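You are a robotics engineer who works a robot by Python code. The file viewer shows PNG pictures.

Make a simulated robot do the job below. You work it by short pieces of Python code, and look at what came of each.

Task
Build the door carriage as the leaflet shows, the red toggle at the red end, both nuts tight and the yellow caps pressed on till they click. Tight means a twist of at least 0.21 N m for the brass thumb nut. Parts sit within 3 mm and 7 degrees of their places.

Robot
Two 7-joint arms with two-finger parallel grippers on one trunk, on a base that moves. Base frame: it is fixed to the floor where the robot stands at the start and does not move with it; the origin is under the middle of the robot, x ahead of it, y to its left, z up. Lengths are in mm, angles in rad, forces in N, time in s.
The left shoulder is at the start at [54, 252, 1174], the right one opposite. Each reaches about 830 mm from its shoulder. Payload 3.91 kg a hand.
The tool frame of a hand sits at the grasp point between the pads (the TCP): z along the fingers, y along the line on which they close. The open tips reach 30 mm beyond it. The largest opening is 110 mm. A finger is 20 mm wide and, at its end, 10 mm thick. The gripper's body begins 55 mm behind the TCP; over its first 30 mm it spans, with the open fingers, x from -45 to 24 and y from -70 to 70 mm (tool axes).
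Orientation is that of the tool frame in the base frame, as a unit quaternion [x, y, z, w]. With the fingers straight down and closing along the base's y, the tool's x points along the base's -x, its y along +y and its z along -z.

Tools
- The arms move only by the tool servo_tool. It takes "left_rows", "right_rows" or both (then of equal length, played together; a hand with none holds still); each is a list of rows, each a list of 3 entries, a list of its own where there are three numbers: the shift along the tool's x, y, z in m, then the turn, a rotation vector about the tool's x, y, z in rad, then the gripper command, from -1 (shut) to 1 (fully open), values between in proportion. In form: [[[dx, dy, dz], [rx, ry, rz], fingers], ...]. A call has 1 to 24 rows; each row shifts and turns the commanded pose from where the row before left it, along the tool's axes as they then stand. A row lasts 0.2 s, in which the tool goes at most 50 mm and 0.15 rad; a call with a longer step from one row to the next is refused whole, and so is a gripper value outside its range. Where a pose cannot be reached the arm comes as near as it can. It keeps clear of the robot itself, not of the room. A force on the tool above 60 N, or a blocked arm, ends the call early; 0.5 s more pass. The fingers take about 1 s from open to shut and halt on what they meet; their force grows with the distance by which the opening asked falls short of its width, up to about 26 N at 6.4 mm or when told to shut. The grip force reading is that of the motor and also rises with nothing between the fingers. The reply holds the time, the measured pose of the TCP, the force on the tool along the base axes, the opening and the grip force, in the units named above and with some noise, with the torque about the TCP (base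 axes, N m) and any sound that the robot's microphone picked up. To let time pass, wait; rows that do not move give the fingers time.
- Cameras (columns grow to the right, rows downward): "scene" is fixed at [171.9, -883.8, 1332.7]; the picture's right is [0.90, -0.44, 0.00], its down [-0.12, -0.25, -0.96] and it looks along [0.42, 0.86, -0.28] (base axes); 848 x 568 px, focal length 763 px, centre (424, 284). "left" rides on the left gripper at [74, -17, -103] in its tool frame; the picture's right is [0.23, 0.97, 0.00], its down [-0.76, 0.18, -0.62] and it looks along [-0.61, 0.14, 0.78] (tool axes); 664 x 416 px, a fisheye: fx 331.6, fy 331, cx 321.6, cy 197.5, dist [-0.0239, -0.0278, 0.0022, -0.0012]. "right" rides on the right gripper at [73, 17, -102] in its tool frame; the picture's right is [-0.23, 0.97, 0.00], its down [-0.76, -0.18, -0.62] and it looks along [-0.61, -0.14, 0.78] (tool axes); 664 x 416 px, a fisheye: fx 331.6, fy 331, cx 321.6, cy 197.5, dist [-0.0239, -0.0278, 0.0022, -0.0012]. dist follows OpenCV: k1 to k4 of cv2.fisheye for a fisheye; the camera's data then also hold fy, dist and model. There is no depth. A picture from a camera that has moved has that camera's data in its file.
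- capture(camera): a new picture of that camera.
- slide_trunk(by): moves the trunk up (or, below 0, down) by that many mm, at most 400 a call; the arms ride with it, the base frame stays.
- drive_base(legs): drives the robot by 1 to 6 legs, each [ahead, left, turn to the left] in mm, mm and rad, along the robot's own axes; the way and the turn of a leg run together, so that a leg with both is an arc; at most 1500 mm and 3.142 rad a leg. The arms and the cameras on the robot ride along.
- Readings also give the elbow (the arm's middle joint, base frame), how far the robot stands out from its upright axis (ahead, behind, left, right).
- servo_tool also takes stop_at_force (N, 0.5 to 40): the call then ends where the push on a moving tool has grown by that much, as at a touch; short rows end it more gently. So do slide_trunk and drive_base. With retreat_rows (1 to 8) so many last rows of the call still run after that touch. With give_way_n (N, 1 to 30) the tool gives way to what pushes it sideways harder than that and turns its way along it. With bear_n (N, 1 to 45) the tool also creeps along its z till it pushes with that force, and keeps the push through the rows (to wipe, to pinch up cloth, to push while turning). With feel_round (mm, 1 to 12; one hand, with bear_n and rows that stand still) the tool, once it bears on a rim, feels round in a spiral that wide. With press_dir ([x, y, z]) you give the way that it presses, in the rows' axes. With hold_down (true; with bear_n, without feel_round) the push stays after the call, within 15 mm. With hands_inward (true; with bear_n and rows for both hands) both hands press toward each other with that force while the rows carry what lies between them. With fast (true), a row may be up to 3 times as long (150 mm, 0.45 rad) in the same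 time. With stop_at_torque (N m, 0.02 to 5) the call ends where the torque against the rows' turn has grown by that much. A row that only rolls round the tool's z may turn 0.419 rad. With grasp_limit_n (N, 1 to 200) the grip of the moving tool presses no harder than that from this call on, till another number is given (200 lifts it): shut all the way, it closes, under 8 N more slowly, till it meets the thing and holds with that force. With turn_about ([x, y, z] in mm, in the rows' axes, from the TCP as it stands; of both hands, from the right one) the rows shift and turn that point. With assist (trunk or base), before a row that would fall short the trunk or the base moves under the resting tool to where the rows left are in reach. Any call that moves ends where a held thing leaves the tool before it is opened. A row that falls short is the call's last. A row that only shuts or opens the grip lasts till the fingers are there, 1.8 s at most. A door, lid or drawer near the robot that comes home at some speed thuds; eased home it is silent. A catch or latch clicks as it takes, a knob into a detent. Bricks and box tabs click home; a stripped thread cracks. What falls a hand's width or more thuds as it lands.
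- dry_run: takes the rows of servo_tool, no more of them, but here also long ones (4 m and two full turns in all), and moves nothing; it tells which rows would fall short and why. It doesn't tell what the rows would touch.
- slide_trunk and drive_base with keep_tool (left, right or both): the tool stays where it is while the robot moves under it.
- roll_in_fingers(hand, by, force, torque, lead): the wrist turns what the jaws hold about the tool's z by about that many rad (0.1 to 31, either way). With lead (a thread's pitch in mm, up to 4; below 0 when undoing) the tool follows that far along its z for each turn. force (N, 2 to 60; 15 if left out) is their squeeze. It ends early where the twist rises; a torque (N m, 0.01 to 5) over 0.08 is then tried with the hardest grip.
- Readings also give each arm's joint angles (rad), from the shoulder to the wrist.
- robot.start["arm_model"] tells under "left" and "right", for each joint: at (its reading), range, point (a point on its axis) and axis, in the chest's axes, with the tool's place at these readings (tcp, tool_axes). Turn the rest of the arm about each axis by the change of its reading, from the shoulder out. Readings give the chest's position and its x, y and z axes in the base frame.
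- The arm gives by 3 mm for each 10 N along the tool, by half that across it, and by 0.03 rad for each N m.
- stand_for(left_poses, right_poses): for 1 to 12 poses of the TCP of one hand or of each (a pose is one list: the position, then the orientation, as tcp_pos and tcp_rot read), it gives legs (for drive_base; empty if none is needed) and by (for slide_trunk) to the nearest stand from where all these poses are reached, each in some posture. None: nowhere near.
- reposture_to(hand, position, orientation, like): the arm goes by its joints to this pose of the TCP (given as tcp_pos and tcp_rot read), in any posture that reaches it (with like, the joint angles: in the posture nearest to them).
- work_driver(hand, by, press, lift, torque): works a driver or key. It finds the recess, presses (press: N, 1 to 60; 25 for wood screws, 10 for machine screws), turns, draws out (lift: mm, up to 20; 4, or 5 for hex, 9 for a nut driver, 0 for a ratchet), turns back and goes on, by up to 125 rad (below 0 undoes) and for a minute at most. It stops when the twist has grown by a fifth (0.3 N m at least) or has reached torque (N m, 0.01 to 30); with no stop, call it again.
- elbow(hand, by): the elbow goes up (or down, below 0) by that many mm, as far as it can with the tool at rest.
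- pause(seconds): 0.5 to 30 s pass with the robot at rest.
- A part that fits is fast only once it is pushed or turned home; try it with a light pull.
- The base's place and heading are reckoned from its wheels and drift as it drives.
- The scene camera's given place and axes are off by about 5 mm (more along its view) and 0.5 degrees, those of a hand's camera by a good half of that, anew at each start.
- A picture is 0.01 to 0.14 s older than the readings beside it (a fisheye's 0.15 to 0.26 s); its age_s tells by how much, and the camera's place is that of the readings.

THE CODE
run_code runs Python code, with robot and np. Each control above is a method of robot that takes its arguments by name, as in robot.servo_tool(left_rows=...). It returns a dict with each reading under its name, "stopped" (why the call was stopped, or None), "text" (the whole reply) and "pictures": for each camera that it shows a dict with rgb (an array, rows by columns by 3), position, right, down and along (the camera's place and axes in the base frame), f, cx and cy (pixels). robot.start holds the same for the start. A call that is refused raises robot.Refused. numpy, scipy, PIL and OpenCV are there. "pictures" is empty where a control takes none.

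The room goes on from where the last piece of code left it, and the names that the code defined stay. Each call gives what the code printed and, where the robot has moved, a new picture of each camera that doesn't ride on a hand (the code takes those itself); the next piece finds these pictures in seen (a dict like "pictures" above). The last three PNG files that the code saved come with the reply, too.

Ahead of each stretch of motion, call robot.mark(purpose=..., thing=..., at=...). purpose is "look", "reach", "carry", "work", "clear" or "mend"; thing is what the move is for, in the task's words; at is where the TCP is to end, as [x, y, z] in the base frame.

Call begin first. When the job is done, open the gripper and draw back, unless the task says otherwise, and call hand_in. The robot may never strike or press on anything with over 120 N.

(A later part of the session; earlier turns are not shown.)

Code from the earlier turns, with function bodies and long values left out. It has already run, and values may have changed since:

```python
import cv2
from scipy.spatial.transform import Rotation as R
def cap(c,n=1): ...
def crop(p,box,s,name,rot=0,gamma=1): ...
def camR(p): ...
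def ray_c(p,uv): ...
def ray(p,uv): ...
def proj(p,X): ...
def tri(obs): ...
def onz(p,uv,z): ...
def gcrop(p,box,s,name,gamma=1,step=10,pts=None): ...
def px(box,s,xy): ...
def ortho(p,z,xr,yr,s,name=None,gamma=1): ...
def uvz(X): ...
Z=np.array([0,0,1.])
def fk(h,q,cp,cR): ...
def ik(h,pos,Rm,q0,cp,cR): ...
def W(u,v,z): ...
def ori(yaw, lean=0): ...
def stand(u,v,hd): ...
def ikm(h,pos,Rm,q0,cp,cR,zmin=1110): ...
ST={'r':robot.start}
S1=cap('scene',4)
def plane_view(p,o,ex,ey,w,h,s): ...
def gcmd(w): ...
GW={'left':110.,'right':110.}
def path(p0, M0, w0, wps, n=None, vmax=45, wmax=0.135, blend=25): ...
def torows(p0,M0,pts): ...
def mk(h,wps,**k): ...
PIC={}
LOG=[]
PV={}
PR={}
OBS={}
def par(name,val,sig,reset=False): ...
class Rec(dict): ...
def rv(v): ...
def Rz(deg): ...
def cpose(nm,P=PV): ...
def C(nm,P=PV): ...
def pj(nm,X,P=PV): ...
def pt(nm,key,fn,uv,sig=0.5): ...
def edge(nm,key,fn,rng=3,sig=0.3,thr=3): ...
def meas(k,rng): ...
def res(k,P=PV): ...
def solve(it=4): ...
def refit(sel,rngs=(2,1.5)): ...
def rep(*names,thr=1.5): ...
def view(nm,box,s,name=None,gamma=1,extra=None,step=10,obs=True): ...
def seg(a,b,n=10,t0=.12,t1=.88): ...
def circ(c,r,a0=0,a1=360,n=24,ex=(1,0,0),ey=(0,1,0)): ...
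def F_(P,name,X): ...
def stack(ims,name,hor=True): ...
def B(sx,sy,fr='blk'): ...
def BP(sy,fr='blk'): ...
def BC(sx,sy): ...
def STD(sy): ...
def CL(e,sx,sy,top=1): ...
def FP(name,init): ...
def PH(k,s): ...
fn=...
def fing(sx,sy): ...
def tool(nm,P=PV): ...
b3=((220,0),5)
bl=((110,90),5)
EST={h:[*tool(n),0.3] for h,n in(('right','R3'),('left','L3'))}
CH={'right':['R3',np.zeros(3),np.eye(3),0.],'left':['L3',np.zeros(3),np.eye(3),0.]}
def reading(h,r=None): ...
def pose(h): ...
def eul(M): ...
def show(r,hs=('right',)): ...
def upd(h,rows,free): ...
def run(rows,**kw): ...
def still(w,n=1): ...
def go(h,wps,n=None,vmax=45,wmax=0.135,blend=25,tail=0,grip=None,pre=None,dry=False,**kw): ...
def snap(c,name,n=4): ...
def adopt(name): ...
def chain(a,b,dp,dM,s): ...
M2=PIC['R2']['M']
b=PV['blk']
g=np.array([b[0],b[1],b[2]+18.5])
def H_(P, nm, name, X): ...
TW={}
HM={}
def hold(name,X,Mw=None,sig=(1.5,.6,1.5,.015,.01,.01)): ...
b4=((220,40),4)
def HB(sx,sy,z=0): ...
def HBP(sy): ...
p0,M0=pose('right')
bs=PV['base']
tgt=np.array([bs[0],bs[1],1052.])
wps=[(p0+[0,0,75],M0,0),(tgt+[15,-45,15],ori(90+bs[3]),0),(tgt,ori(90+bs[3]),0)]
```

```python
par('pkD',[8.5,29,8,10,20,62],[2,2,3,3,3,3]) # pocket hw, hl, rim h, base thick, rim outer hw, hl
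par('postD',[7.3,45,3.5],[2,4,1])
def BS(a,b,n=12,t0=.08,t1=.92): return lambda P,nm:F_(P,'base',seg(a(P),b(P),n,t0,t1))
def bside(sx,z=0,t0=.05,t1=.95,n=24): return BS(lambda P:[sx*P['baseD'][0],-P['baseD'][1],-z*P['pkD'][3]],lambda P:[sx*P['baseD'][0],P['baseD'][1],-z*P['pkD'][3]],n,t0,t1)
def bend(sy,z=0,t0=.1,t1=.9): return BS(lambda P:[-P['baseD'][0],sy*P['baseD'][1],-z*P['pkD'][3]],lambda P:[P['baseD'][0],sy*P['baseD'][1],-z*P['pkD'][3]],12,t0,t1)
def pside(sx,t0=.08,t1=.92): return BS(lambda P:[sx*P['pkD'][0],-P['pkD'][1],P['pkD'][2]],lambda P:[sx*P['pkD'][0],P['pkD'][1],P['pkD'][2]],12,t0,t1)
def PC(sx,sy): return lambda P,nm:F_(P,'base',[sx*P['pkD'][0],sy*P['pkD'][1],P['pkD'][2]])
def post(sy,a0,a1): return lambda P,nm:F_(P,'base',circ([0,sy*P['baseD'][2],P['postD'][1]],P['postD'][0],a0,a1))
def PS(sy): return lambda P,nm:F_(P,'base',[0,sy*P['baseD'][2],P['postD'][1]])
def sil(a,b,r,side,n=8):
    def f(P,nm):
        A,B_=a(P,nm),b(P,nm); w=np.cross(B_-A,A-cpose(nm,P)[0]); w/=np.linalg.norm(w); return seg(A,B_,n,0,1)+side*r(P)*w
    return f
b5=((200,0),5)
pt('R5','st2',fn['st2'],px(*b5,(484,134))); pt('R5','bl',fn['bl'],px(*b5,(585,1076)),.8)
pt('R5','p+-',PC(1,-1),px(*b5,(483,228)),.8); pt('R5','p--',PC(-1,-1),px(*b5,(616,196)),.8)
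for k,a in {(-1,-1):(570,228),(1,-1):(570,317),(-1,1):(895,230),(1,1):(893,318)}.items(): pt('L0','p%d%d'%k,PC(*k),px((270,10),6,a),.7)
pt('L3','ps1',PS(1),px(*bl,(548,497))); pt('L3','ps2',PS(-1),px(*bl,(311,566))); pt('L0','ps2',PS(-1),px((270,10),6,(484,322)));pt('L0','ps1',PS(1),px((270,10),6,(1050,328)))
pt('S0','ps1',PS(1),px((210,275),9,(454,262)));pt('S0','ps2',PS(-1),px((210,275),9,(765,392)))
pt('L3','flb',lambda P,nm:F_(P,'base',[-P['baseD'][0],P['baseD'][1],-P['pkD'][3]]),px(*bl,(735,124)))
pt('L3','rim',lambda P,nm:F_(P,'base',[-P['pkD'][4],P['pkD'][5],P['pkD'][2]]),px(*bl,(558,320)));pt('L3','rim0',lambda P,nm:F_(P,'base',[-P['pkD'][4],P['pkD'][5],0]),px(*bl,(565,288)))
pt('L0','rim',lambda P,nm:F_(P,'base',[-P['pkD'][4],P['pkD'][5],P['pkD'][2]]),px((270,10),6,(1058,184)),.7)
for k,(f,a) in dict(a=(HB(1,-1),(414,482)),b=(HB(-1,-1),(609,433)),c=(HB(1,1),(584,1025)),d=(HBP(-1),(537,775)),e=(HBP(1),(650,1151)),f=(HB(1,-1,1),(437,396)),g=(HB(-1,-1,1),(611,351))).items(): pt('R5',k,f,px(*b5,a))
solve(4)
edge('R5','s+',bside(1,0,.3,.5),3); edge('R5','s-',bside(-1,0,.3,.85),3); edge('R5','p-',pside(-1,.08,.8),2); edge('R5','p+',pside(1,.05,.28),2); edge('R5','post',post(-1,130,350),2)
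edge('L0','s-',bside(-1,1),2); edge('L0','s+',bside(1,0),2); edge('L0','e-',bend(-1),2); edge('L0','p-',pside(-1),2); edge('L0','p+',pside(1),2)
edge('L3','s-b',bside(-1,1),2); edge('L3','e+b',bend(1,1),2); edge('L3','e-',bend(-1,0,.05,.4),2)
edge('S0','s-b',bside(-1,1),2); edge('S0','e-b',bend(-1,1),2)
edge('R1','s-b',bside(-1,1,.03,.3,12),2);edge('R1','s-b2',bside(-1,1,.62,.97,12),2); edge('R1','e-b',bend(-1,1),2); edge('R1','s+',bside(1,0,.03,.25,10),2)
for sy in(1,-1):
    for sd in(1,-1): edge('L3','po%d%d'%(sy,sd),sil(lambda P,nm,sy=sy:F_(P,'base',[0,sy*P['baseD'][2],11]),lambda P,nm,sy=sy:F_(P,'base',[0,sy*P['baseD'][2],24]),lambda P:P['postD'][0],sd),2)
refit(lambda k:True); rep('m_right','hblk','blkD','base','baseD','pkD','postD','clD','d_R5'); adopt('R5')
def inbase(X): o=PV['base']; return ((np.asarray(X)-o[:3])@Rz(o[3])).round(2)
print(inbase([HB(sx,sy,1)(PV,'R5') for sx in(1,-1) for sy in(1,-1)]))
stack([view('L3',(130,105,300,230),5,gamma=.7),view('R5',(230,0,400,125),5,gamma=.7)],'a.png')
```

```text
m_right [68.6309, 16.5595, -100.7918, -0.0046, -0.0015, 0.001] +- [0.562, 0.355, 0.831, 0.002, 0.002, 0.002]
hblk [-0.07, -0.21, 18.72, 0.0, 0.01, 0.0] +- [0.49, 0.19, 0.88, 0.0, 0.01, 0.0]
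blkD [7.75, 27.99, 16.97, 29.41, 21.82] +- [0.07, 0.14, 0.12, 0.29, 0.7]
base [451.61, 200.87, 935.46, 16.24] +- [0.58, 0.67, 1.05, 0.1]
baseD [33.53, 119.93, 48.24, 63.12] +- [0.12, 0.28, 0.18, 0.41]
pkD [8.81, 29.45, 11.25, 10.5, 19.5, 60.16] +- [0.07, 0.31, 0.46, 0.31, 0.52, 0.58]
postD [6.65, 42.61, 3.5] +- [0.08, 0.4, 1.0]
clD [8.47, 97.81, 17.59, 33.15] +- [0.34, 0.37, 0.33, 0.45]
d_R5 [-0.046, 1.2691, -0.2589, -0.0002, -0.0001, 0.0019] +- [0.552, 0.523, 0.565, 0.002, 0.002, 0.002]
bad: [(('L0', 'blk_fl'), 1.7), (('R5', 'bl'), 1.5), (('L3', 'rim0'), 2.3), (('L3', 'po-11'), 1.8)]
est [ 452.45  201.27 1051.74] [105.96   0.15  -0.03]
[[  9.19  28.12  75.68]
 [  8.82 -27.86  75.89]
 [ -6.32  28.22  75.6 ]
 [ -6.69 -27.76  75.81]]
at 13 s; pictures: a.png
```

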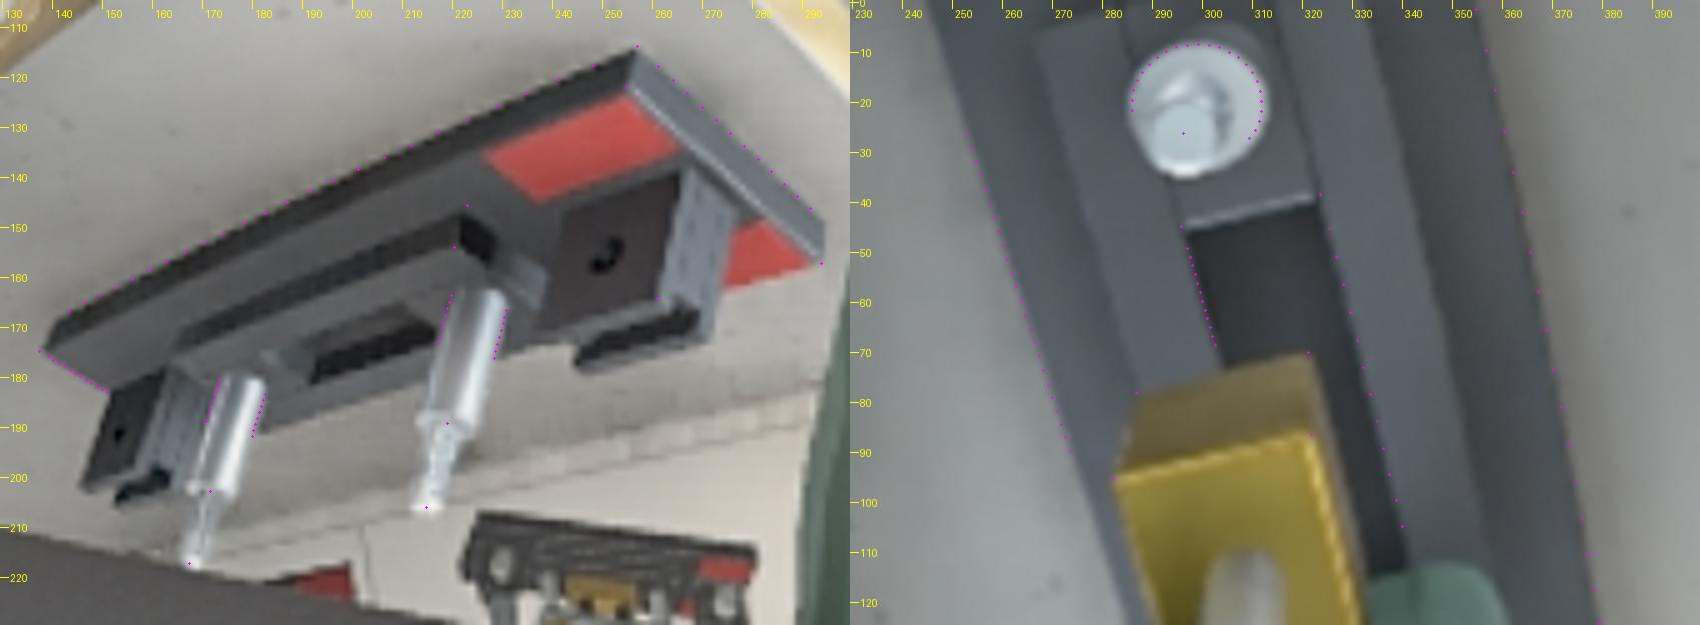

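```python
for k in[('L3','rim0'),('L3','rim'),('L0','rim'),('L0','blk_fl')]: OBS.pop(k,None)
def Bw(u,v,z): return F_(PV,'base',[u,v,z])
def held_pose(name,Xl,Xw,Mw=None,M=None):
    # tool pose that puts local point Xl of the held part at Xw, with the part's axes at Mw
    o=PV[name]; Q=rv(o[3:])@HM.get(name,ori(90).T)
    if M is None: M=(Rz(PV['base'][3]) if Mw is None else Mw)@Q.T
    return np.array(Xw)-M@(Q@np.array(Xl,float)+o[:3]),M
def copyobs(a,b,keys=None,rng=3):
    for k in list(OBS):
        if k[0]==a and(keys is None or k[1] in keys):
            o=OBS[k]
            if o.get('edge'): edge(b,k[1],o['fn'],rng,o['sig'],o['thr'])
            else: OBS[(b,k[1])]=dict(o)
p,M=held_pose('hblk',[0,0,-23],Bw(0,0,15))
r=go('right',[(p,M,0)],vmax=25)
snap('right','R6'); snap('left','L6'); TW['L6']='R6'
copyobs('R5','R6',['post']); edge('R6','s+',bside(1,0,.25,.45),3); edge('R6','s-',bside(-1,0,.25,.6),3)
copyobs('L3','L6',['s-b','e+b','e-','fl','bl','fr'])
refit(lambda k:k[0] in('R6',)); adopt('R6')
print(inbase([HB(sx,sy,1)(PV,'R6') for sx in(1,-1) for sy in(1,-1)]))
ex=[HB(sx,sy,z)(PV,'R6') for sx in(1,-1) for sy in(1,-1) for z in(0,1)]+[HBP(s)(PV,'R6') for s in(1,-1)]+[PC(sx,sy)(PV,0) for sx in(1,-1) for sy in(1,-1)]+[fn['st2'](PV,0)]
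stack([view('L6',(150,135,260,235),7,gamma=.7,extra=ex),view('R6',(220,0,400,140),5,gamma=.7,extra=ex)],'a.png')
```

```text
t 14.5 stopped: None [] [88.9, 30.1, 1181.6] [58.1, 17.0, 0.392]
  right [453.0, 199.5, 992.5] [106.42   0.39   0.43] F [0.1, 0.6, -1.9] M [0.0, 0.0, -0.01] w 15.4 g 26.3 q [1.94, 0.2, -1.52, 1.7, 1.56, -1.62, 0.04]
   reading-predicted [ 1.5 -1.2  0.3] [-0.     0.003  0.002]
est [452.7  200.2  992.61] [106.46   0.37   0.35]
[[  8.54  27.37  16.83]
 [  8.69 -28.54  16.82]
 [ -6.97  27.33  16.86]
 [ -6.82 -28.58  16.85]]
at 14 s; pictures: scene, a.png
```

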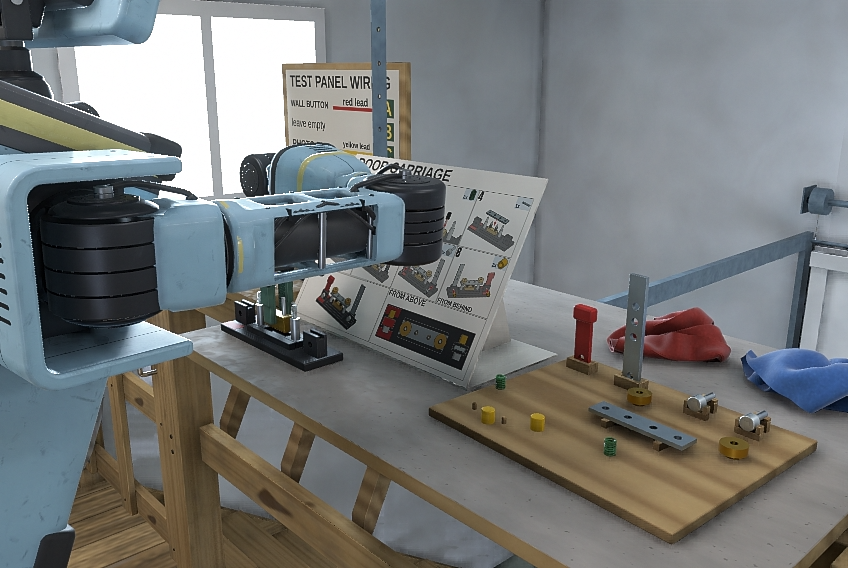

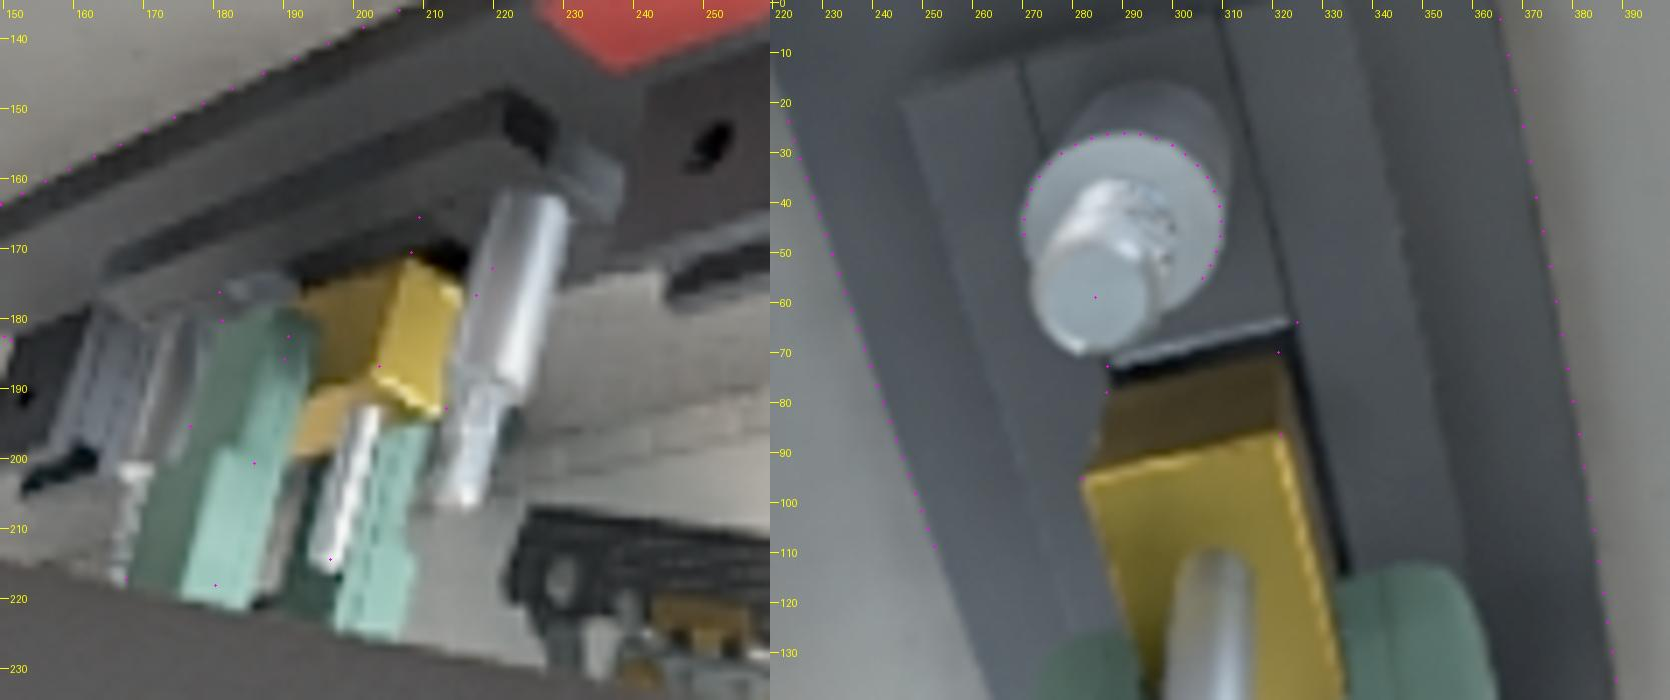

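```python
for k in OBS:
    if k[0] is None and k[1].startswith('chR'): OBS[k]['sig']=0.7
def upd(h,rows,free):
    pm,Mm=reading(h)
    if not free: EST[h]=[pm,Mm,.5]; CH[h][0]=None; return
    p,M,v=EST[h]; dp=np.zeros(3); dM=np.eye(3)
    for a,b,_ in rows: dp=dp+dM@np.array(a)*1000; dM=dM@rv(b)
    L=np.linalg.norm(dp)+200*R.from_matrix(dM).magnitude(); q=min(.55+.002*L,1.2)**2 if L>0 else 0
    c=CH[h]; c[1]=c[1]+c[2]@dp; c[2]=c[2]@dM; c[3]+=q
    p=p+M@dp; M=M@dM; v+=q; K=v/(v+.5) if L>3 else 0; er=R.from_matrix(Mm@M.T).as_rotvec()
    print('   reading-predicted',(pm-p).round(1),er.round(4))
    if np.linalg.norm(pm-p)>4 or np.linalg.norm(er)>.02: EST[h]=[pm,Mm,.5]; CH[h][0]=None; print('   !! off'); return
    EST[h]=[p+K*(pm-p),rv(K*er)@M,v*(1-K)]
b6=((150,135),7)
for k,(f,a) in dict(a=(HB(-1,1,1),(408,258)),b=(HB(-1,1),(372,375)),c=(HB(1,1),(441,415)),d=(HBP(1),(327,565))).items(): pt('L6',k,f,px(*b6,a))
pt('R6','st2',fn['st2'],px((220,0),5,(1093-770,297)))
solve(3); rep('m_right','hblk','base','blkD','d_R6'); adopt('R6')
print(inbase([HB(sx,sy,1)(PV,'R6') for sx in(1,-1) for sy in(1,-1)]))
p1,M=held_pose('hblk',[0,0,-22],Bw(0,0,12)); p2,M=held_pose('hblk',[0,0,-22],Bw(0,0,-2))
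r=go('right',[(p1,M,0),(p2,M,0)],vmax=3,blend=1,stop_at_force=6)
print(inbase(pose('right')[0])-[0,0,PV['hblk'][2]+22])
```

```text
m_right [68.5232, 16.5924, -100.445, -0.0039, -0.0017, 0.0006] +- [0.541, 0.325, 0.809, 0.002, 0.002, 0.002]
hblk [0.23, -0.13, 18.23, 0.01, 0.01, 0.0] +- [0.44, 0.18, 0.82, 0.0, 0.0, 0.0]
base [451.84, 200.81, 934.94, 16.25] +- [0.49, 0.6, 0.95, 0.1]
blkD [7.72, 27.82, 16.87, 29.24, 21.76] +- [0.07, 0.11, 0.11, 0.25, 0.48]
d_R6 [-0.1963, 0.5877, 0.384, 0.0005, -0.001, 0.0011] +- [0.468, 0.468, 0.486, 0.002, 0.002, 0.002]
bad: [(('L3', 'po-11'), 2.3)]
est [452.8  200.09 992.88] [106.48   0.4    0.37]
[[  8.34  26.81  17.98]
 [  8.51 -28.83  17.9 ]
 [ -7.1   26.76  18.  ]
 [ -6.93 -28.88  17.92]]
t 16.2 stopped: stopped in row 6 (right hand): the force on the tool changed by as much as was asked; the commanded pose now lies on the row's line, as far along as the tool got ["stopped in row 6 (right hand): the force on the tool changed by as much as was asked; the commanded pose now lies on the row's line, as far along as the tool got"] [88.9, 30.1, 1181.5] [58.1, 17.0, 0.392]
  right [449.3, 199.9, 985.8] [106.42   0.39   0.43] F [-0.3, 0.2, -1.6] M [-0.01, -0.02, 0.02] w 15.4 g 26.0 q [1.93, 0.2, -1.52, 1.7, 1.54, -1.61, 0.04]
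[-2.69  -0.16  10.626]
at 16 s; pictures: scene
```

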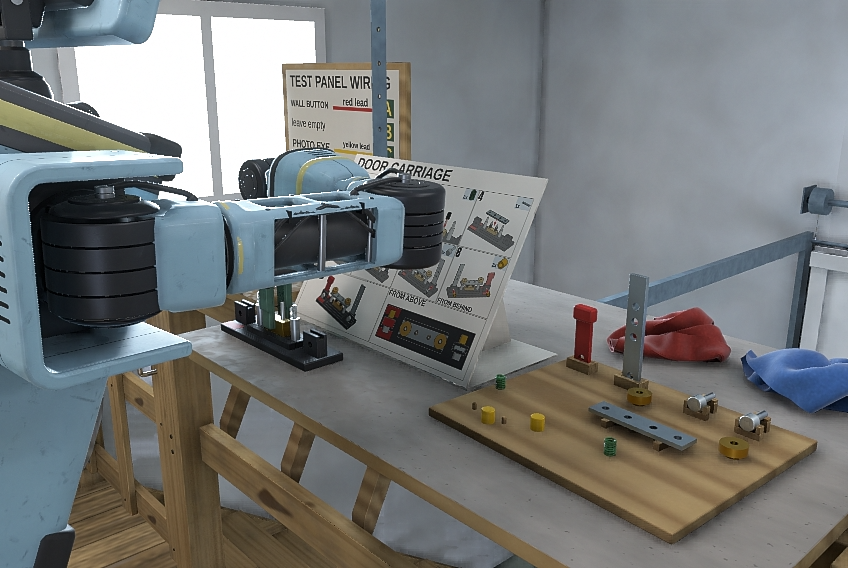

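```python
snap('right','R7'); snap('left','L7'); TW['L7']='R7'
copyobs('R6','R7',['post','s+','s-'],6)
refit(lambda k:k[0] in('R7',),(4,2,1.5)); adopt('R7'); rep('d_R7')
print(inbase([HB(sx,sy,1)(PV,'R7') for sx in(1,-1) for sy in(1,-1)]))
ex=[HB(sx,sy,z)(PV,'R7') for sx in(1,-1) for sy in(1,-1) for z in(0,1)]+[HBP(s)(PV,'R7') for s in(1,-1)]+[PC(sx,sy)(PV,0) for sx in(1,-1) for sy in(1,-1)]+[fn['st2'](PV,0)]
stack([view('L7',(150,135,260,235),7,gamma=.7,extra=ex),view('R7',(220,0,400,140),5,gamma=.7,extra=ex)],'a.png')
for l in LOG[-4:]: print(l['right_joint angles'],l['right_tcp_pos'],fk('right',l['right_joint angles'],np.array(l['chest position']),np.array(l['chest axes']).T)[0])
for nm in['R2','R3','R4','R5','R6','R7']:
    t,M=tool(nm); p=PIC[nm]; print(nm,'true',t.round(1),'read-true',(p['tcp']-t).round(1),'camread in tool',(M.T@(p['position']-t)).round(1))
```

```text
est [450.65 200.43 985.39] [106.49   0.42   0.35]
d_R7 [1.3453, 0.5272, -0.4139, 0.001, -0.0012, 0.0013] +- [0.41, 0.411, 0.459, 0.003, 0.002, 0.002]
bad: [(('L3', 'po-11'), 2.4)]
[[  6.86  27.82  10.33]
 [  7.04 -27.82  10.23]
 [ -8.58  27.77  10.34]
 [ -8.4  -27.87  10.24]]
[1.866, 1.248, -1.464, 1.873, 1.548, -1.581, -0.806] [630.1, -180.0, 976.9] [ 630.216 -179.487  976.986]
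[2.042, 0.185, -1.454, 1.677, 1.655, -1.691, 0.047] [452.5, 200.0, 1052.0] [ 452.198  200.678 1050.994]
[1.943, 0.197, -1.515, 1.698, 1.557, -1.618, 0.038] [453.0, 199.5, 992.5] [452.567 200.29  992.367]
[1.929, 0.195, -1.522, 1.702, 1.543, -1.611, 0.044] [449.3, 199.9, 985.8] [450.453 200.445 984.599]
R2 true [ 624.  -181.1 1083.8] read-true [-0.4 -0.1  0.6] camread in tool [  74.4   17.  -103.3]
R3 true [ 631.3 -180.1 1019.9] read-true [-0.5  0.6  0.9] camread in tool [  71.2   16.6 -102.2]
R4 true [ 629.7 -179.9  977.4] read-true [ 0.4 -0.1 -0.5] camread in tool [  73.4   16.6 -102.5]
R5 true [ 452.3  200.7 1052. ] read-true [ 0.2 -0.7 -0. ] camread in tool [  72.3   16.7 -103.1]
R6 true [452.4 199.9 993. ] read-true [ 0.6 -0.4 -0.5] camread in tool [  72.3   18.2 -101.4]
R7 true [450.6 200.4 985.4] read-true [-1.3 -0.5  0.4] camread in tool [  71.9   17.5 -103.8]
at 16 s; pictures: a.png
```

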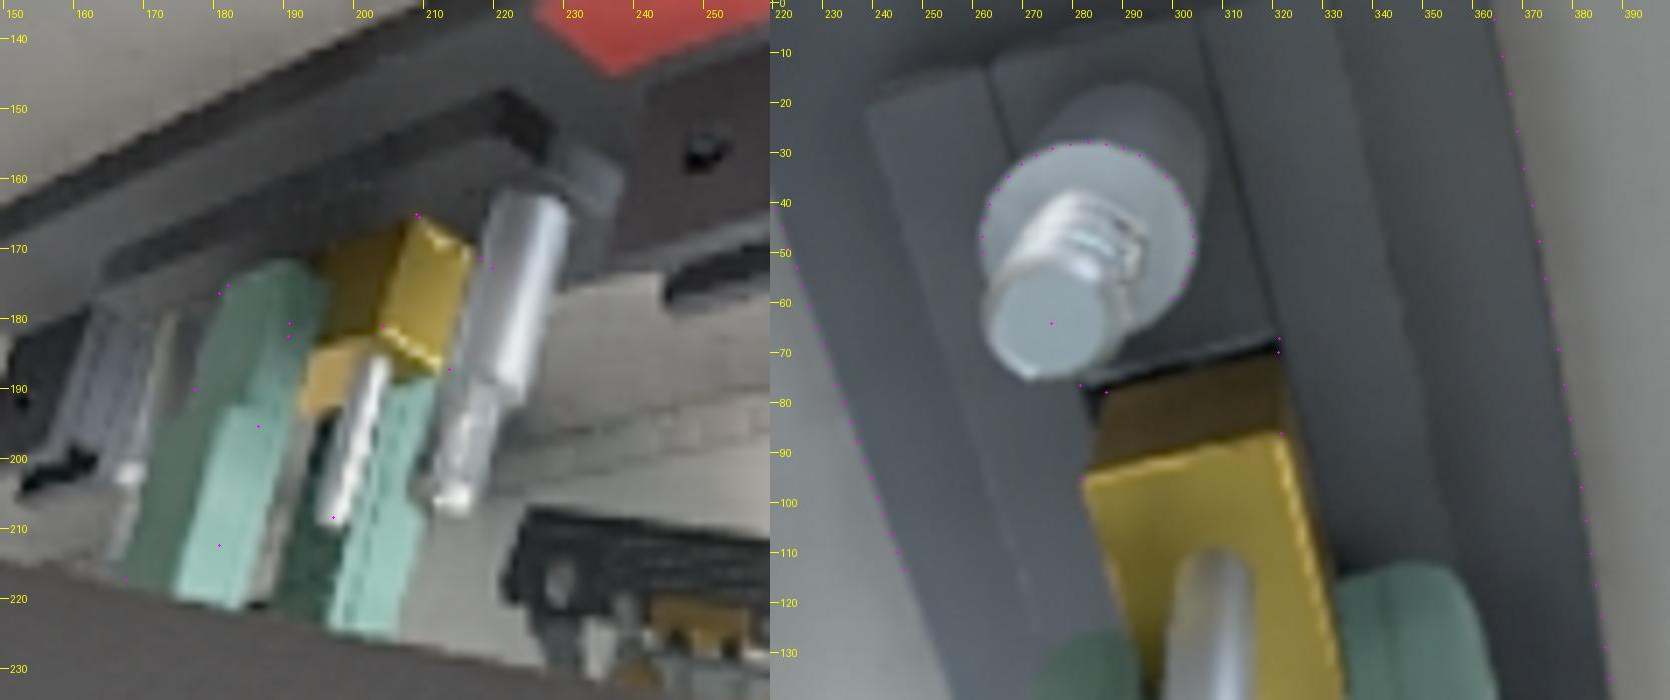

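```python
def reading(h,r=None):
    r=r or ST['r']; p=np.array(r[h+'_tcp_pos'],float); M=R.from_quat(r[h+'_tcp_rot']).as_matrix()
    pf,Mf,_=fk(h,r[h+'_joint angles'],np.array(r['chest position']),np.array(r['chest axes']).T)
    return (.75*pf+.25*p+[0,0,.3]), rv(.5*R.from_matrix(Mf@M.T).as_rotvec())@M
p1,M=held_pose('hblk',[0,0,-22],Bw(-0.1,0,9.5)); p2,M=held_pose('hblk',[0,0,-22],Bw(-0.1,0,-4))
r=go('right',[(p1,M,0),(p2,M,0)],vmax=3,blend=.5,stop_at_force=9)
print(inbase(pose('right')[0])-[0,0,PV['hblk'][2]+22])
snap('right','R8'); snap('left','L8'); TW['L8']='R8'
stack([view('L8',(150,135,260,235),5,gamma=.7),view('R8',(220,0,400,140),3.5,gamma=.7)],'a.png')
```

```text
t 17.5 stopped: stopped in row 4 (right hand): the force on the tool changed by as much as was asked; the commanded pose now lies on the row's line, as far along as the tool got ["stopped in row 4 (right hand): the force on the tool changed by as much as was asked; the commanded pose now lies on the row's line, as far along as the tool got"] [88.8, 30.1, 1181.5] [58.1, 17.0, 0.392]
  right [449.4, 200.1, 985.5] [106.38   0.39   0.27] F [0.7, 0.4, 0.0] M [-0.01, -0.01, -0.02] w 15.4 g 26.0 q [1.93, 0.2, -1.52, 1.7, 1.54, -1.61, 0.04]
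[-0.96   0.39   9.715]
at 18 s; pictures: scene, a.png
```

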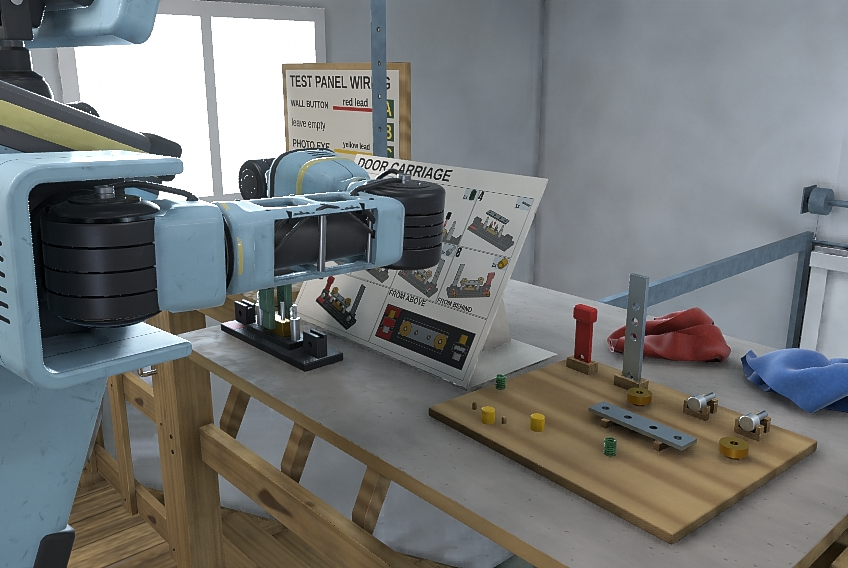

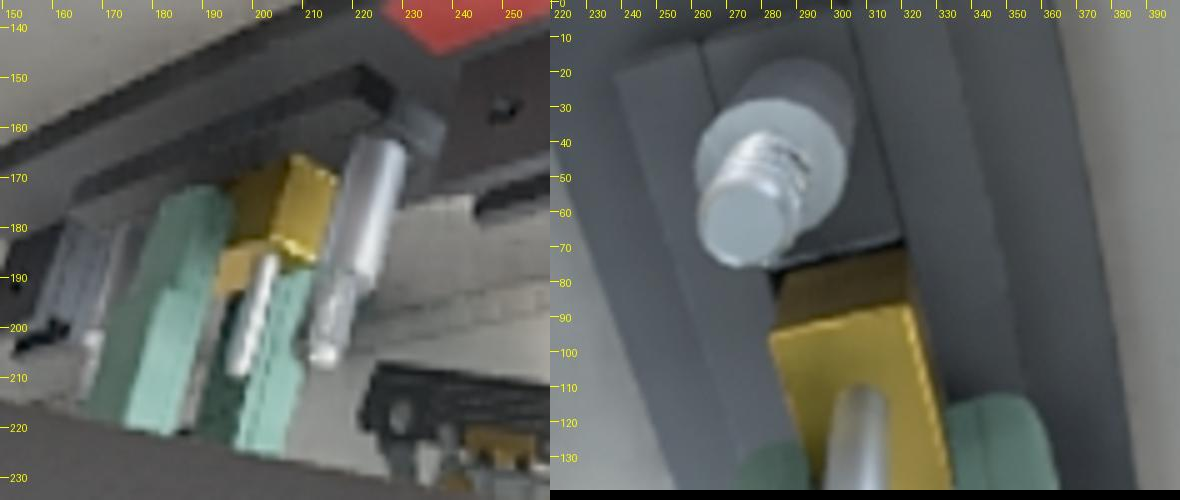

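```python
p0,M=pose('right'); Ub=Rz(PV['base'][3])[:,0]; Vb=Rz(PV['base'][3])[:,1]
sh=1.1*Ub-0.2*Vb
pts=[(p0+[0,0,1.0]+.5*sh,M,0),(p0+[0,0,1.2]+sh,M,0)]+[(p0+sh+[0,0,z],M,0) for z in(0,-2,-5,-8,-11,-14)]
r=run({'right':torows(p0,M,pts)},stop_at_force=9)
print(inbase(pose('right')[0])-[0,0,PV['hblk'][2]+22])
snap('right','R8'); snap('left','L8'); TW['L8']='R8'
stack([view('L8',(150,135,260,235),5,gamma=.7),view('R8',(220,0,400,140),3.5,gamma=.7)],'a.png')
```

```text
t 19.9 stopped: stopped in row 8 (right hand): the force on the tool changed by as much as was asked; the commanded pose now lies on the row's line, as far along as the tool got ["stopped in row 8 (right hand): the force on the tool changed by as much as was asked; the commanded pose now lies on the row's line, as far along as the tool got"] [88.8, 29.9, 1181.5] [58.1, 17.0, 0.392]
  right [451.8, 200.1, 977.5] [106.01   0.26   0.18] F [-0.4, -0.1, -0.2] M [0.07, 0.0, -0.02] w 15.4 g 26.0 q [1.91, 0.19, -1.53, 1.7, 1.52, -1.61, 0.04]
[ 0.46  -0.01   1.925]
at 20 s; pictures: scene, a.png
```

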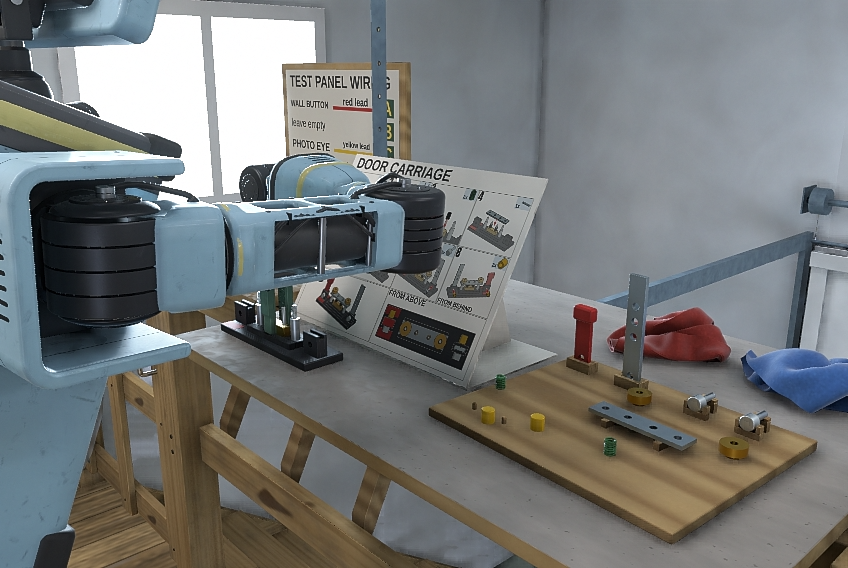

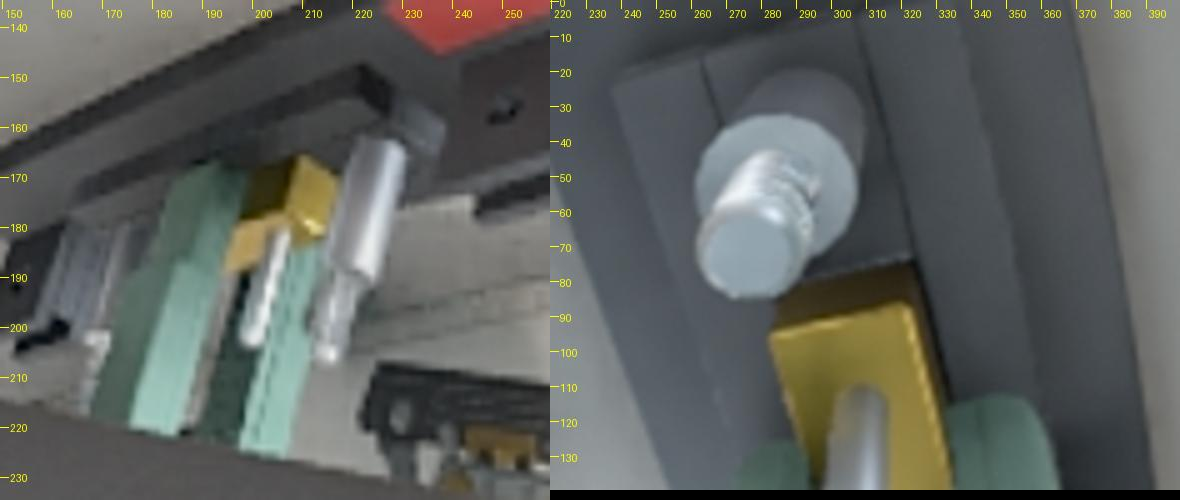

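```python
copyobs('R7','R8',['post','s+','s-'],6); refit(lambda k:k[0] in('R8',),(4,2,1.5)); adopt('R8'); rep('d_R8','spA','spB')
LBR=tri([(C('S0'),(466.5,388.5)),(C('R2'),px((0,0),2.4,(768,416)))]); LBL=tri([(C('L3'),px((0,0),2.4,(748,427))),(C('L1'),(294,97)),(C('L0'),(465,120))])
print(LBR,LBL,inbase(LBR[0]),inbase(LBL[0]))
LBR=LBR[0]; LBL=LBL[0]; Vl=(LBL-LBR); Vl[2]=0; Vl/=np.linalg.norm(Vl); Ul=np.cross(Vl,Z)
o,d=ray(C('S0'),(548,179)); LTR=o+d*((LBR-o)@Vl)/(d@Vl); Sl=(LTR-LBR)/np.linalg.norm(LTR-LBR); Nl=np.cross(Sl,Vl)
print(LTR,np.degrees(np.arctan2(Ul[1],Ul[0])),np.degrees(np.arccos(Sl[2])),Nl)
LP=np.array([LBR+a*(LTR-LBR)+b*(LBL-LBR) for a in np.linspace(0,1,100) for b in np.linspace(0,1,100)])
HB_={'body':([-45,-70,-85],[24,70,-55]),'body2':([-45,-66,-115],[30,66,-85]),'cam':([60,-5,-140],[105,39,-88]),'wrist':([-60,-60,-250],[60,60,-135])}
def clr(p,M,pts):
    q=(pts-p)@M; return {k:round(float(np.linalg.norm(np.maximum(0,np.maximum(np.array(a)-q,q-np.array(b))),axis=1).min()),1) for k,(a,b) in HB_.items()}
for yaw in(14,40,55,70,85,104): print(yaw,clr(np.r_[PV['spB'][:2],973],ori(yaw),LP))
gcrop(C('S0')|{'rgb':S1['rgb']},(110,0,400,200),4,'a.png',gamma=.7,step=20)
```

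```text
est [452.   200.56 977.21] [106.12   0.28   0.19]
d_R8 [0.1633, -0.1467, -0.0567, 0.0003, 0.0003, 0.0019] +- [0.368, 0.37, 0.419, 0.003, 0.002, 0.002]
spA [665.4, -313.88, 952.36] +- [0.96, 1.09, 1.19]
spB [653.06, -114.96, 952.11] +- [0.6, 0.76, 1.14]
bad: [(('L3', 'po-11'), 2.4)]
(array([623.4, -77.8, 927. ]), [0.5, 0.5]) (array([506.7, 325.7, 926.4]), [1.9, 2.3, 0.4]) [  87.11 -315.48   -8.15] [ 88.16 104.56  -8.75]
[ 769.953  -35.414 1187.699] 16.13089125243511 30.335835064935274 [-0.829 -0.24   0.505]
14 {'body': 0.0, 'body2': 9.6, 'cam': 102.5, 'wrist': 22.1}
40 {'body': 9.0, 'body2': 23.2, 'cam': 117.2, 'wrist': 33.5}
55 {'body': 13.2, 'body2': 25.6, 'cam': 122.4, 'wrist': 32.7}
70 {'body': 13.9, 'body2': 23.6, 'cam': 123.9, 'wrist': 25.8}
85 {'body': 10.6, 'body2': 16.7, 'cam': 121.6, 'wrist': 13.0}
104 {'body': 0.5, 'body2': 1.1, 'cam': 115.3, 'wrist': 22.1}
at 20 s; pictures: a.png
```

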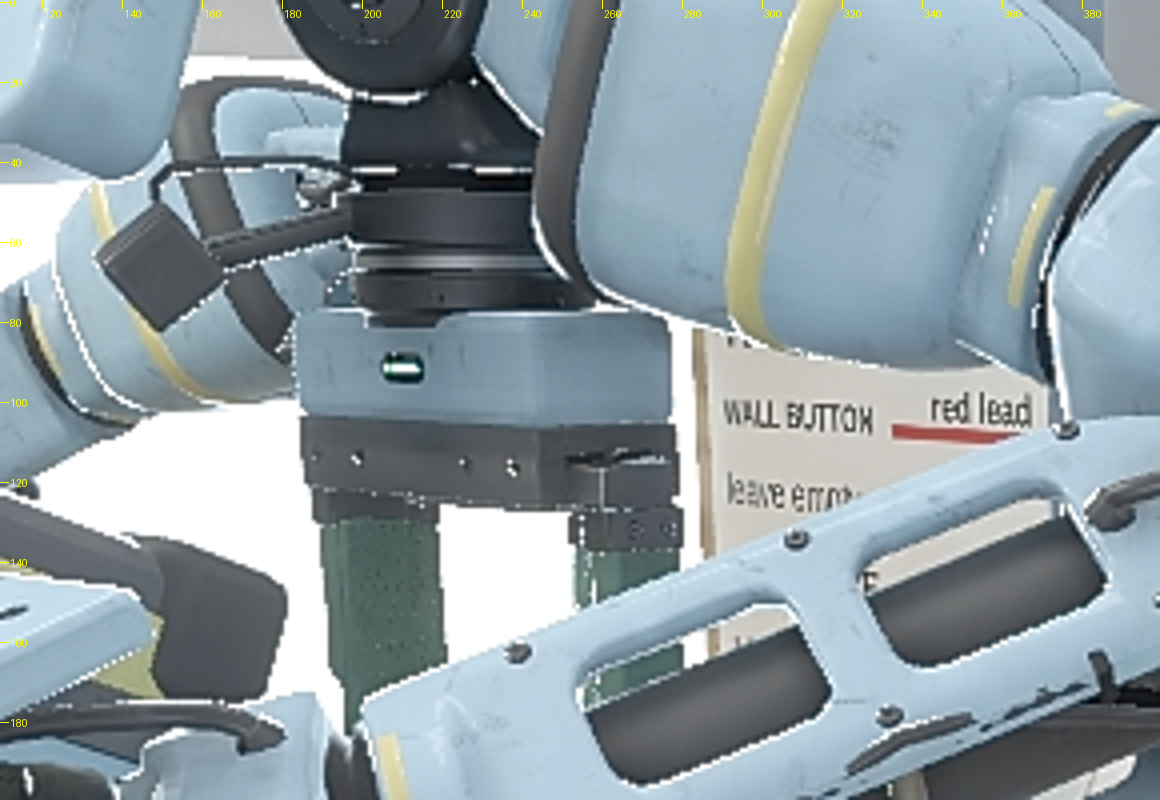

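```python
p0,M0=pose('right'); s=PV['spB']
robot.mark(purpose='reach',thing='spring',at=[s[0],s[1],974])
wps=[(p0+[0,0,85],M0,26),(np.r_[s[:2],1062]-45*Ub,ori(66),30),(np.r_[s[:2],1012],ori(62),30)]
pp=path(p0,M0,26,wps); print([min(clr(a,b,LP).values()) for a,b,_ in pp])
go('right',wps,pre=26,dry=True)
r=go('right',wps,pre=26)
snap('right','R9'); snap('left','L9'); 
stack([view('L9',(150,135,260,235),5,gamma=.7),view('R9',(100,0,540,240),3,extra=[PV['spB'],PV['cap1'],PV['cap2'],PV['bc'],LBR])],'a.png')
```

```text
[74.5, 94.1, 106.9, 100.6, 92.3, 84.3, 76.8, 69.7, 63.1, 56.9, 57.2, 61.4, 37.6, 28.6]
15 every row is in reach
t 23.6 stopped: None [] [89.0, 31.1, 1181.3] [58.1, 16.9, 0.392]
  right [651.8, -112.6, 1012.6] [62.16 -0.08 -0.16] F [-0.2, -1.0, -0.2] M [0.01, 0.01, 0.03] w 28.3 g 0.2 q [1.93, 1.04, -1.43, 1.75, 1.57, -1.68, 0.02]
   reading-predicted [-1.4  2.6  0.6] [-0.003 -0.002  0.003]
at 24 s; pictures: scene, a.png
```

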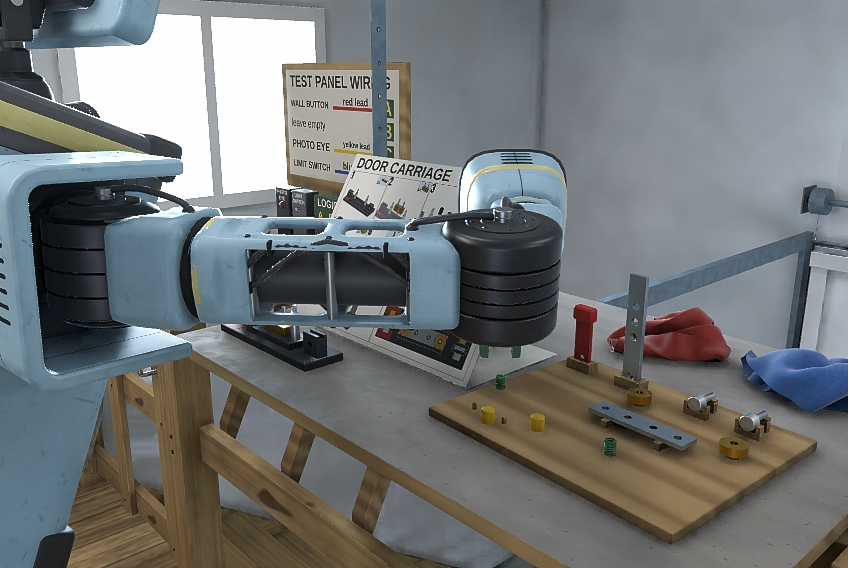

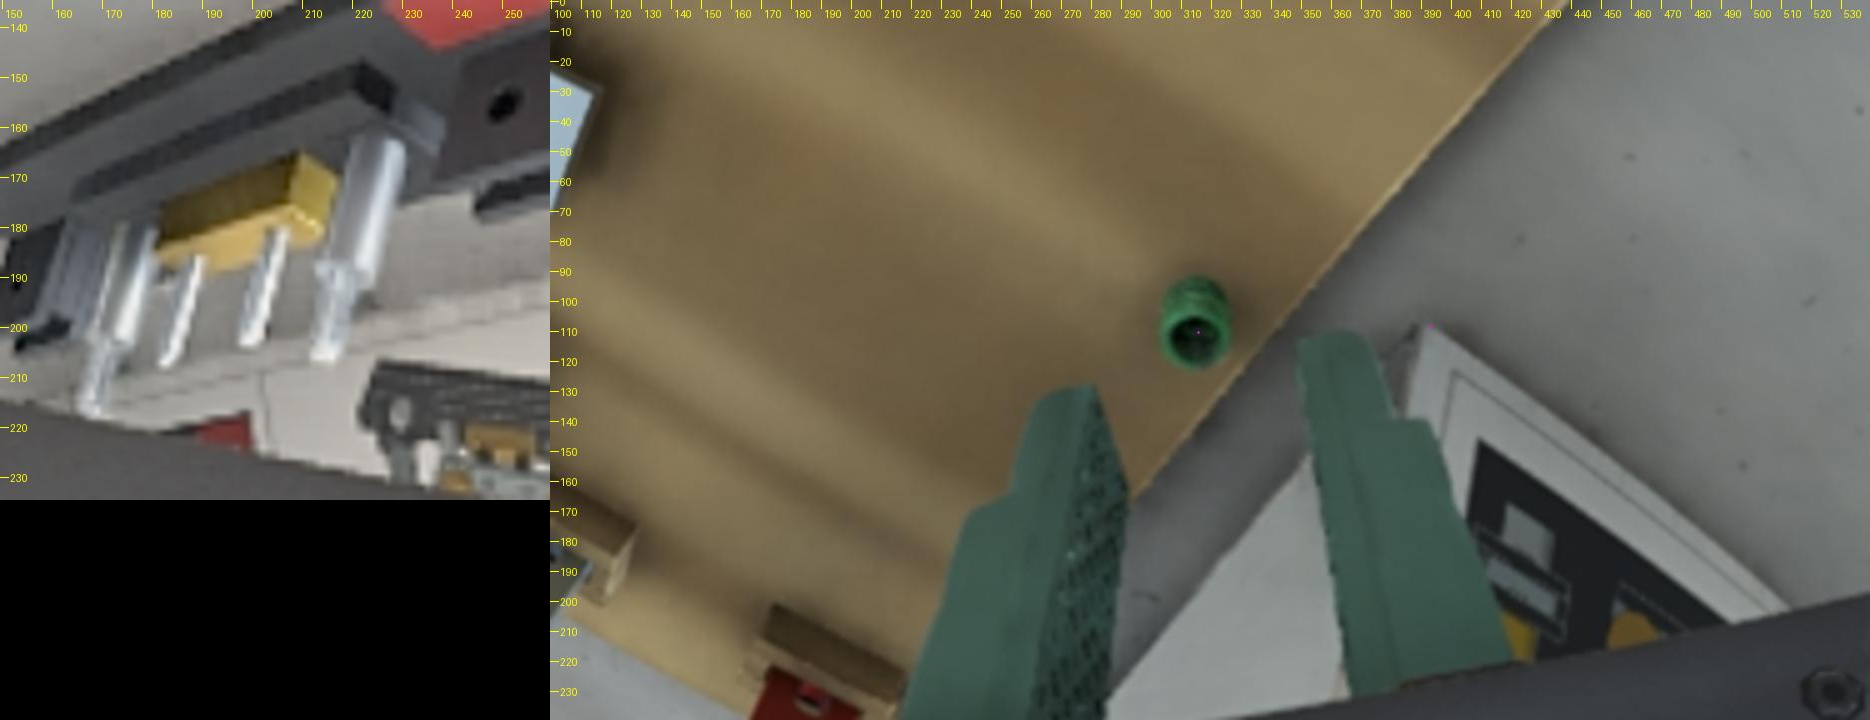

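```python
b9=((100-550/3,0),3)
pt('R9','spB',fn['spB'],px(*b9,(1195,339))); pt('R9','f+-',fing(1,-1),px(*b9,(1094,384)),.8); pt('R9','f++',fing(1,1),px(*b9,(1296,339)),.8)
fn['lbr']=FP('lbr',LBR); pt('R9','lbr',fn['lbr'],px(*b9,(1429,323)),1); pt('R2','lbr',fn['lbr'],px((0,0),2.4,(768,416)),1)
par('blk2',np.r_[H_(PV,'R8','hblk',[0,0,0]),PV['base'][3]],[1,1,1.5,1])
pt('L9','p1',BP(1,'blk2'),px((150,135),5,(251,343))); pt('L9','p2',BP(-1,'blk2'),px((150,135),5,(168,364))); pt('L9','c',B(-1,1,'blk2'),px((150,135),5,(284,216)))
solve(3); adopt('R9'); rep('m_right','spB','blk2','base')
s=PV['spB']; r=go('right',[(np.r_[s[:2],s[2]+20.5],ori(62),24)],vmax=20,grip=0,grasp_limit_n=14)
snap('right','R10'); view('R10',(240,60,400,200),5,'a.png',extra=[circ(s,6),circ(s-[0,0,18],6)])
```

```text
est [ 651.41 -113.09 1012.23] [62.11 -0.08 -0.11]
m_right [68.7432, 16.5771, -100.5828, -0.0037, -0.0021, -0.0006] +- [0.5, 0.28, 0.766, 0.001, 0.002, 0.002]
spB [653.44, -114.83, 952.41] +- [0.53, 0.64, 1.11]
blk2 [452.26, 200.28, 959.03, 16.16] +- [0.99, 0.98, 1.44, 0.81]
base [451.3, 200.67, 935.34, 16.3] +- [0.37, 0.52, 0.87, 0.09]
bad: [(('L3', 'po-11'), 2.4), (('L9', 'c'), 1.5)]
t 26.5 stopped: None [] [89.2, 31.4, 1181.3] [58.1, 17.0, 0.392]
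  right [654.2, -115.5, 972.9] [61.84 -0.11 -0.26] F [0.6, -0.1, 0.0] M [-0.03, 0.0, 0.0] w 11.7 g 10.6 q [1.86, 1.04, -1.45, 1.74, 1.52, -1.6, 0.01]
   reading-predicted [0.7 0.5 0.9] [-0.004 -0.003 -0.003]
at 26 s; pictures: scene, a.png
```

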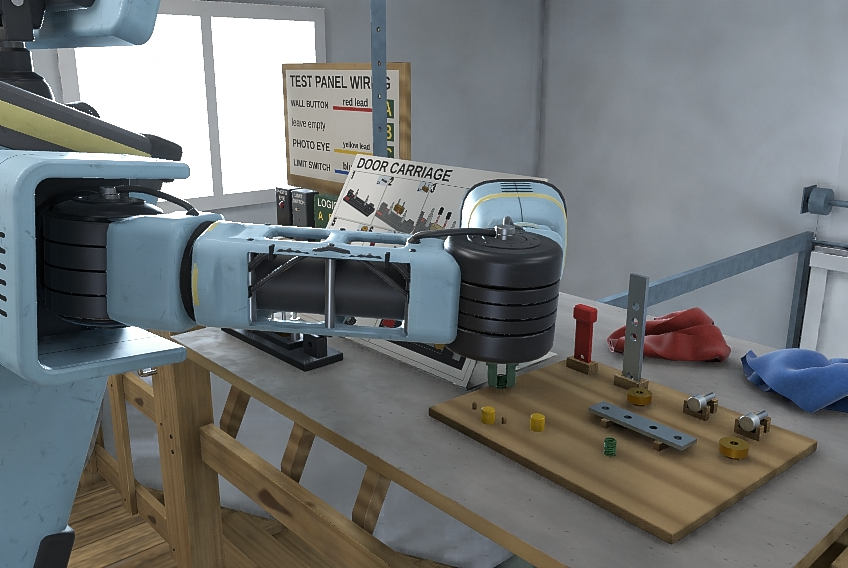

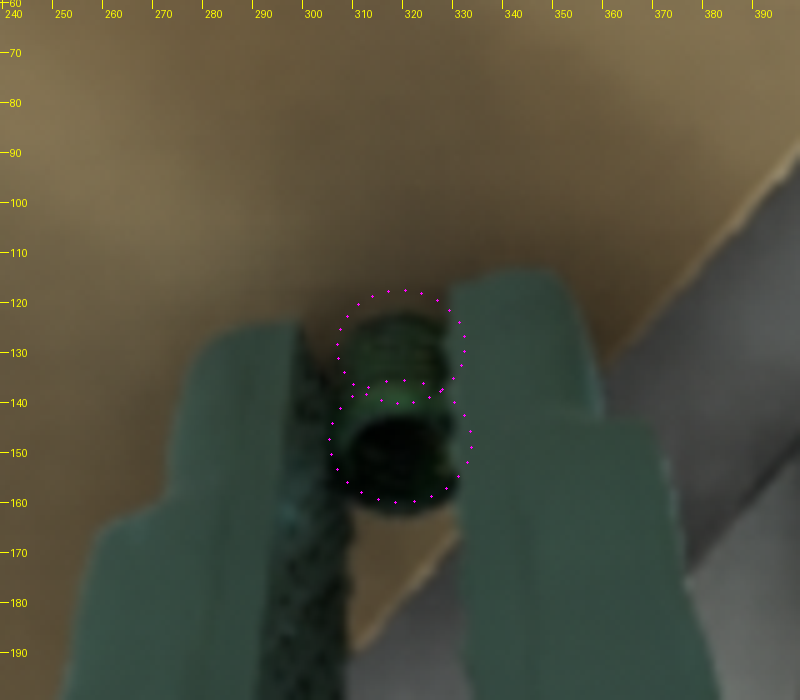

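```python
par('hsp',[-1,0,21,0,0,0],[1.5,.4,1,.01,.02,.001],True); par('spD',[6,17],[.5,2])
def HP(name,X): return lambda P,nm:H_(P,nm,name,X)
def HC(name,z,r,a0,a1,n=16): return lambda P,nm:H_(P,nm,name,circ([0,0,z(P)],r(P),a0,a1,n))
p0,M0=pose('right'); tp=BP(1,'blk2')(PV,0)
p,M=held_pose('hsp',[0,0,-17],tp+[0,0,22])
robot.mark(purpose='carry',thing='spring',at=(p-[0,0,50]).tolist())
wps=[(p0+[0,0,35],M0,0),(p0+[0,0,85]-50*Ub+20*Vb,ori(66),0),(p+[0,0,12]-50*Vb,M,0),(p,M,0)]
pp=path(p0,M0,0,wps,blend=18); print([min(clr(a,b,LP).values()) for a,b,_ in pp])
r=go('right',wps,blend=18)
snap('right','R11'); snap('left','L11'); TW['L11']='R11'
def basefit(nm,rng=5,s0=(.3,.5),s1=(.3,.6),a=(130,350)):
    edge(nm,'post',post(-1,*a),rng); edge(nm,'s+',bside(1,0,*s0),rng); edge(nm,'s-',bside(-1,0,*s1),rng)
ex=[BP(s,'blk2')(PV,0) for s in(1,-1)]+[fn['st2'](PV,0),H_(PV,'R11','hsp',circ([0,0,0],6)),H_(PV,'R11','hsp',circ([0,0,-17],6))]+[B(sx,-1,'blk2')(PV,0) for sx in(1,-1)]
view('R11',(220,0,400,180),6,'a.png',gamma=.7,extra=ex)
```

```text
[18.2, 34.6, 52.8, 53.6, 59.5, 66.5, 74.0, 82.2, 91.0, 100.3, 108.3, 105.4, 103.9]
t 29.7 stopped: None [] [88.2, 30.3, 1182.6] [58.1, 17.0, 0.392]
  right [448.3, 214.1, 1050.5] [106.29   0.06   0.03] F [0.7, 0.0, -0.3] M [0.01, -0.02, 0.0] w 11.8 g 13.0 q [2.02, 0.14, -1.44, 1.63, 1.63, -1.7, 0.04]
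   reading-predicted [ 0.1 -0.7  2.1] [ 0.001  0.001 -0.   ]
at 30 s; pictures: scene, a.png
```

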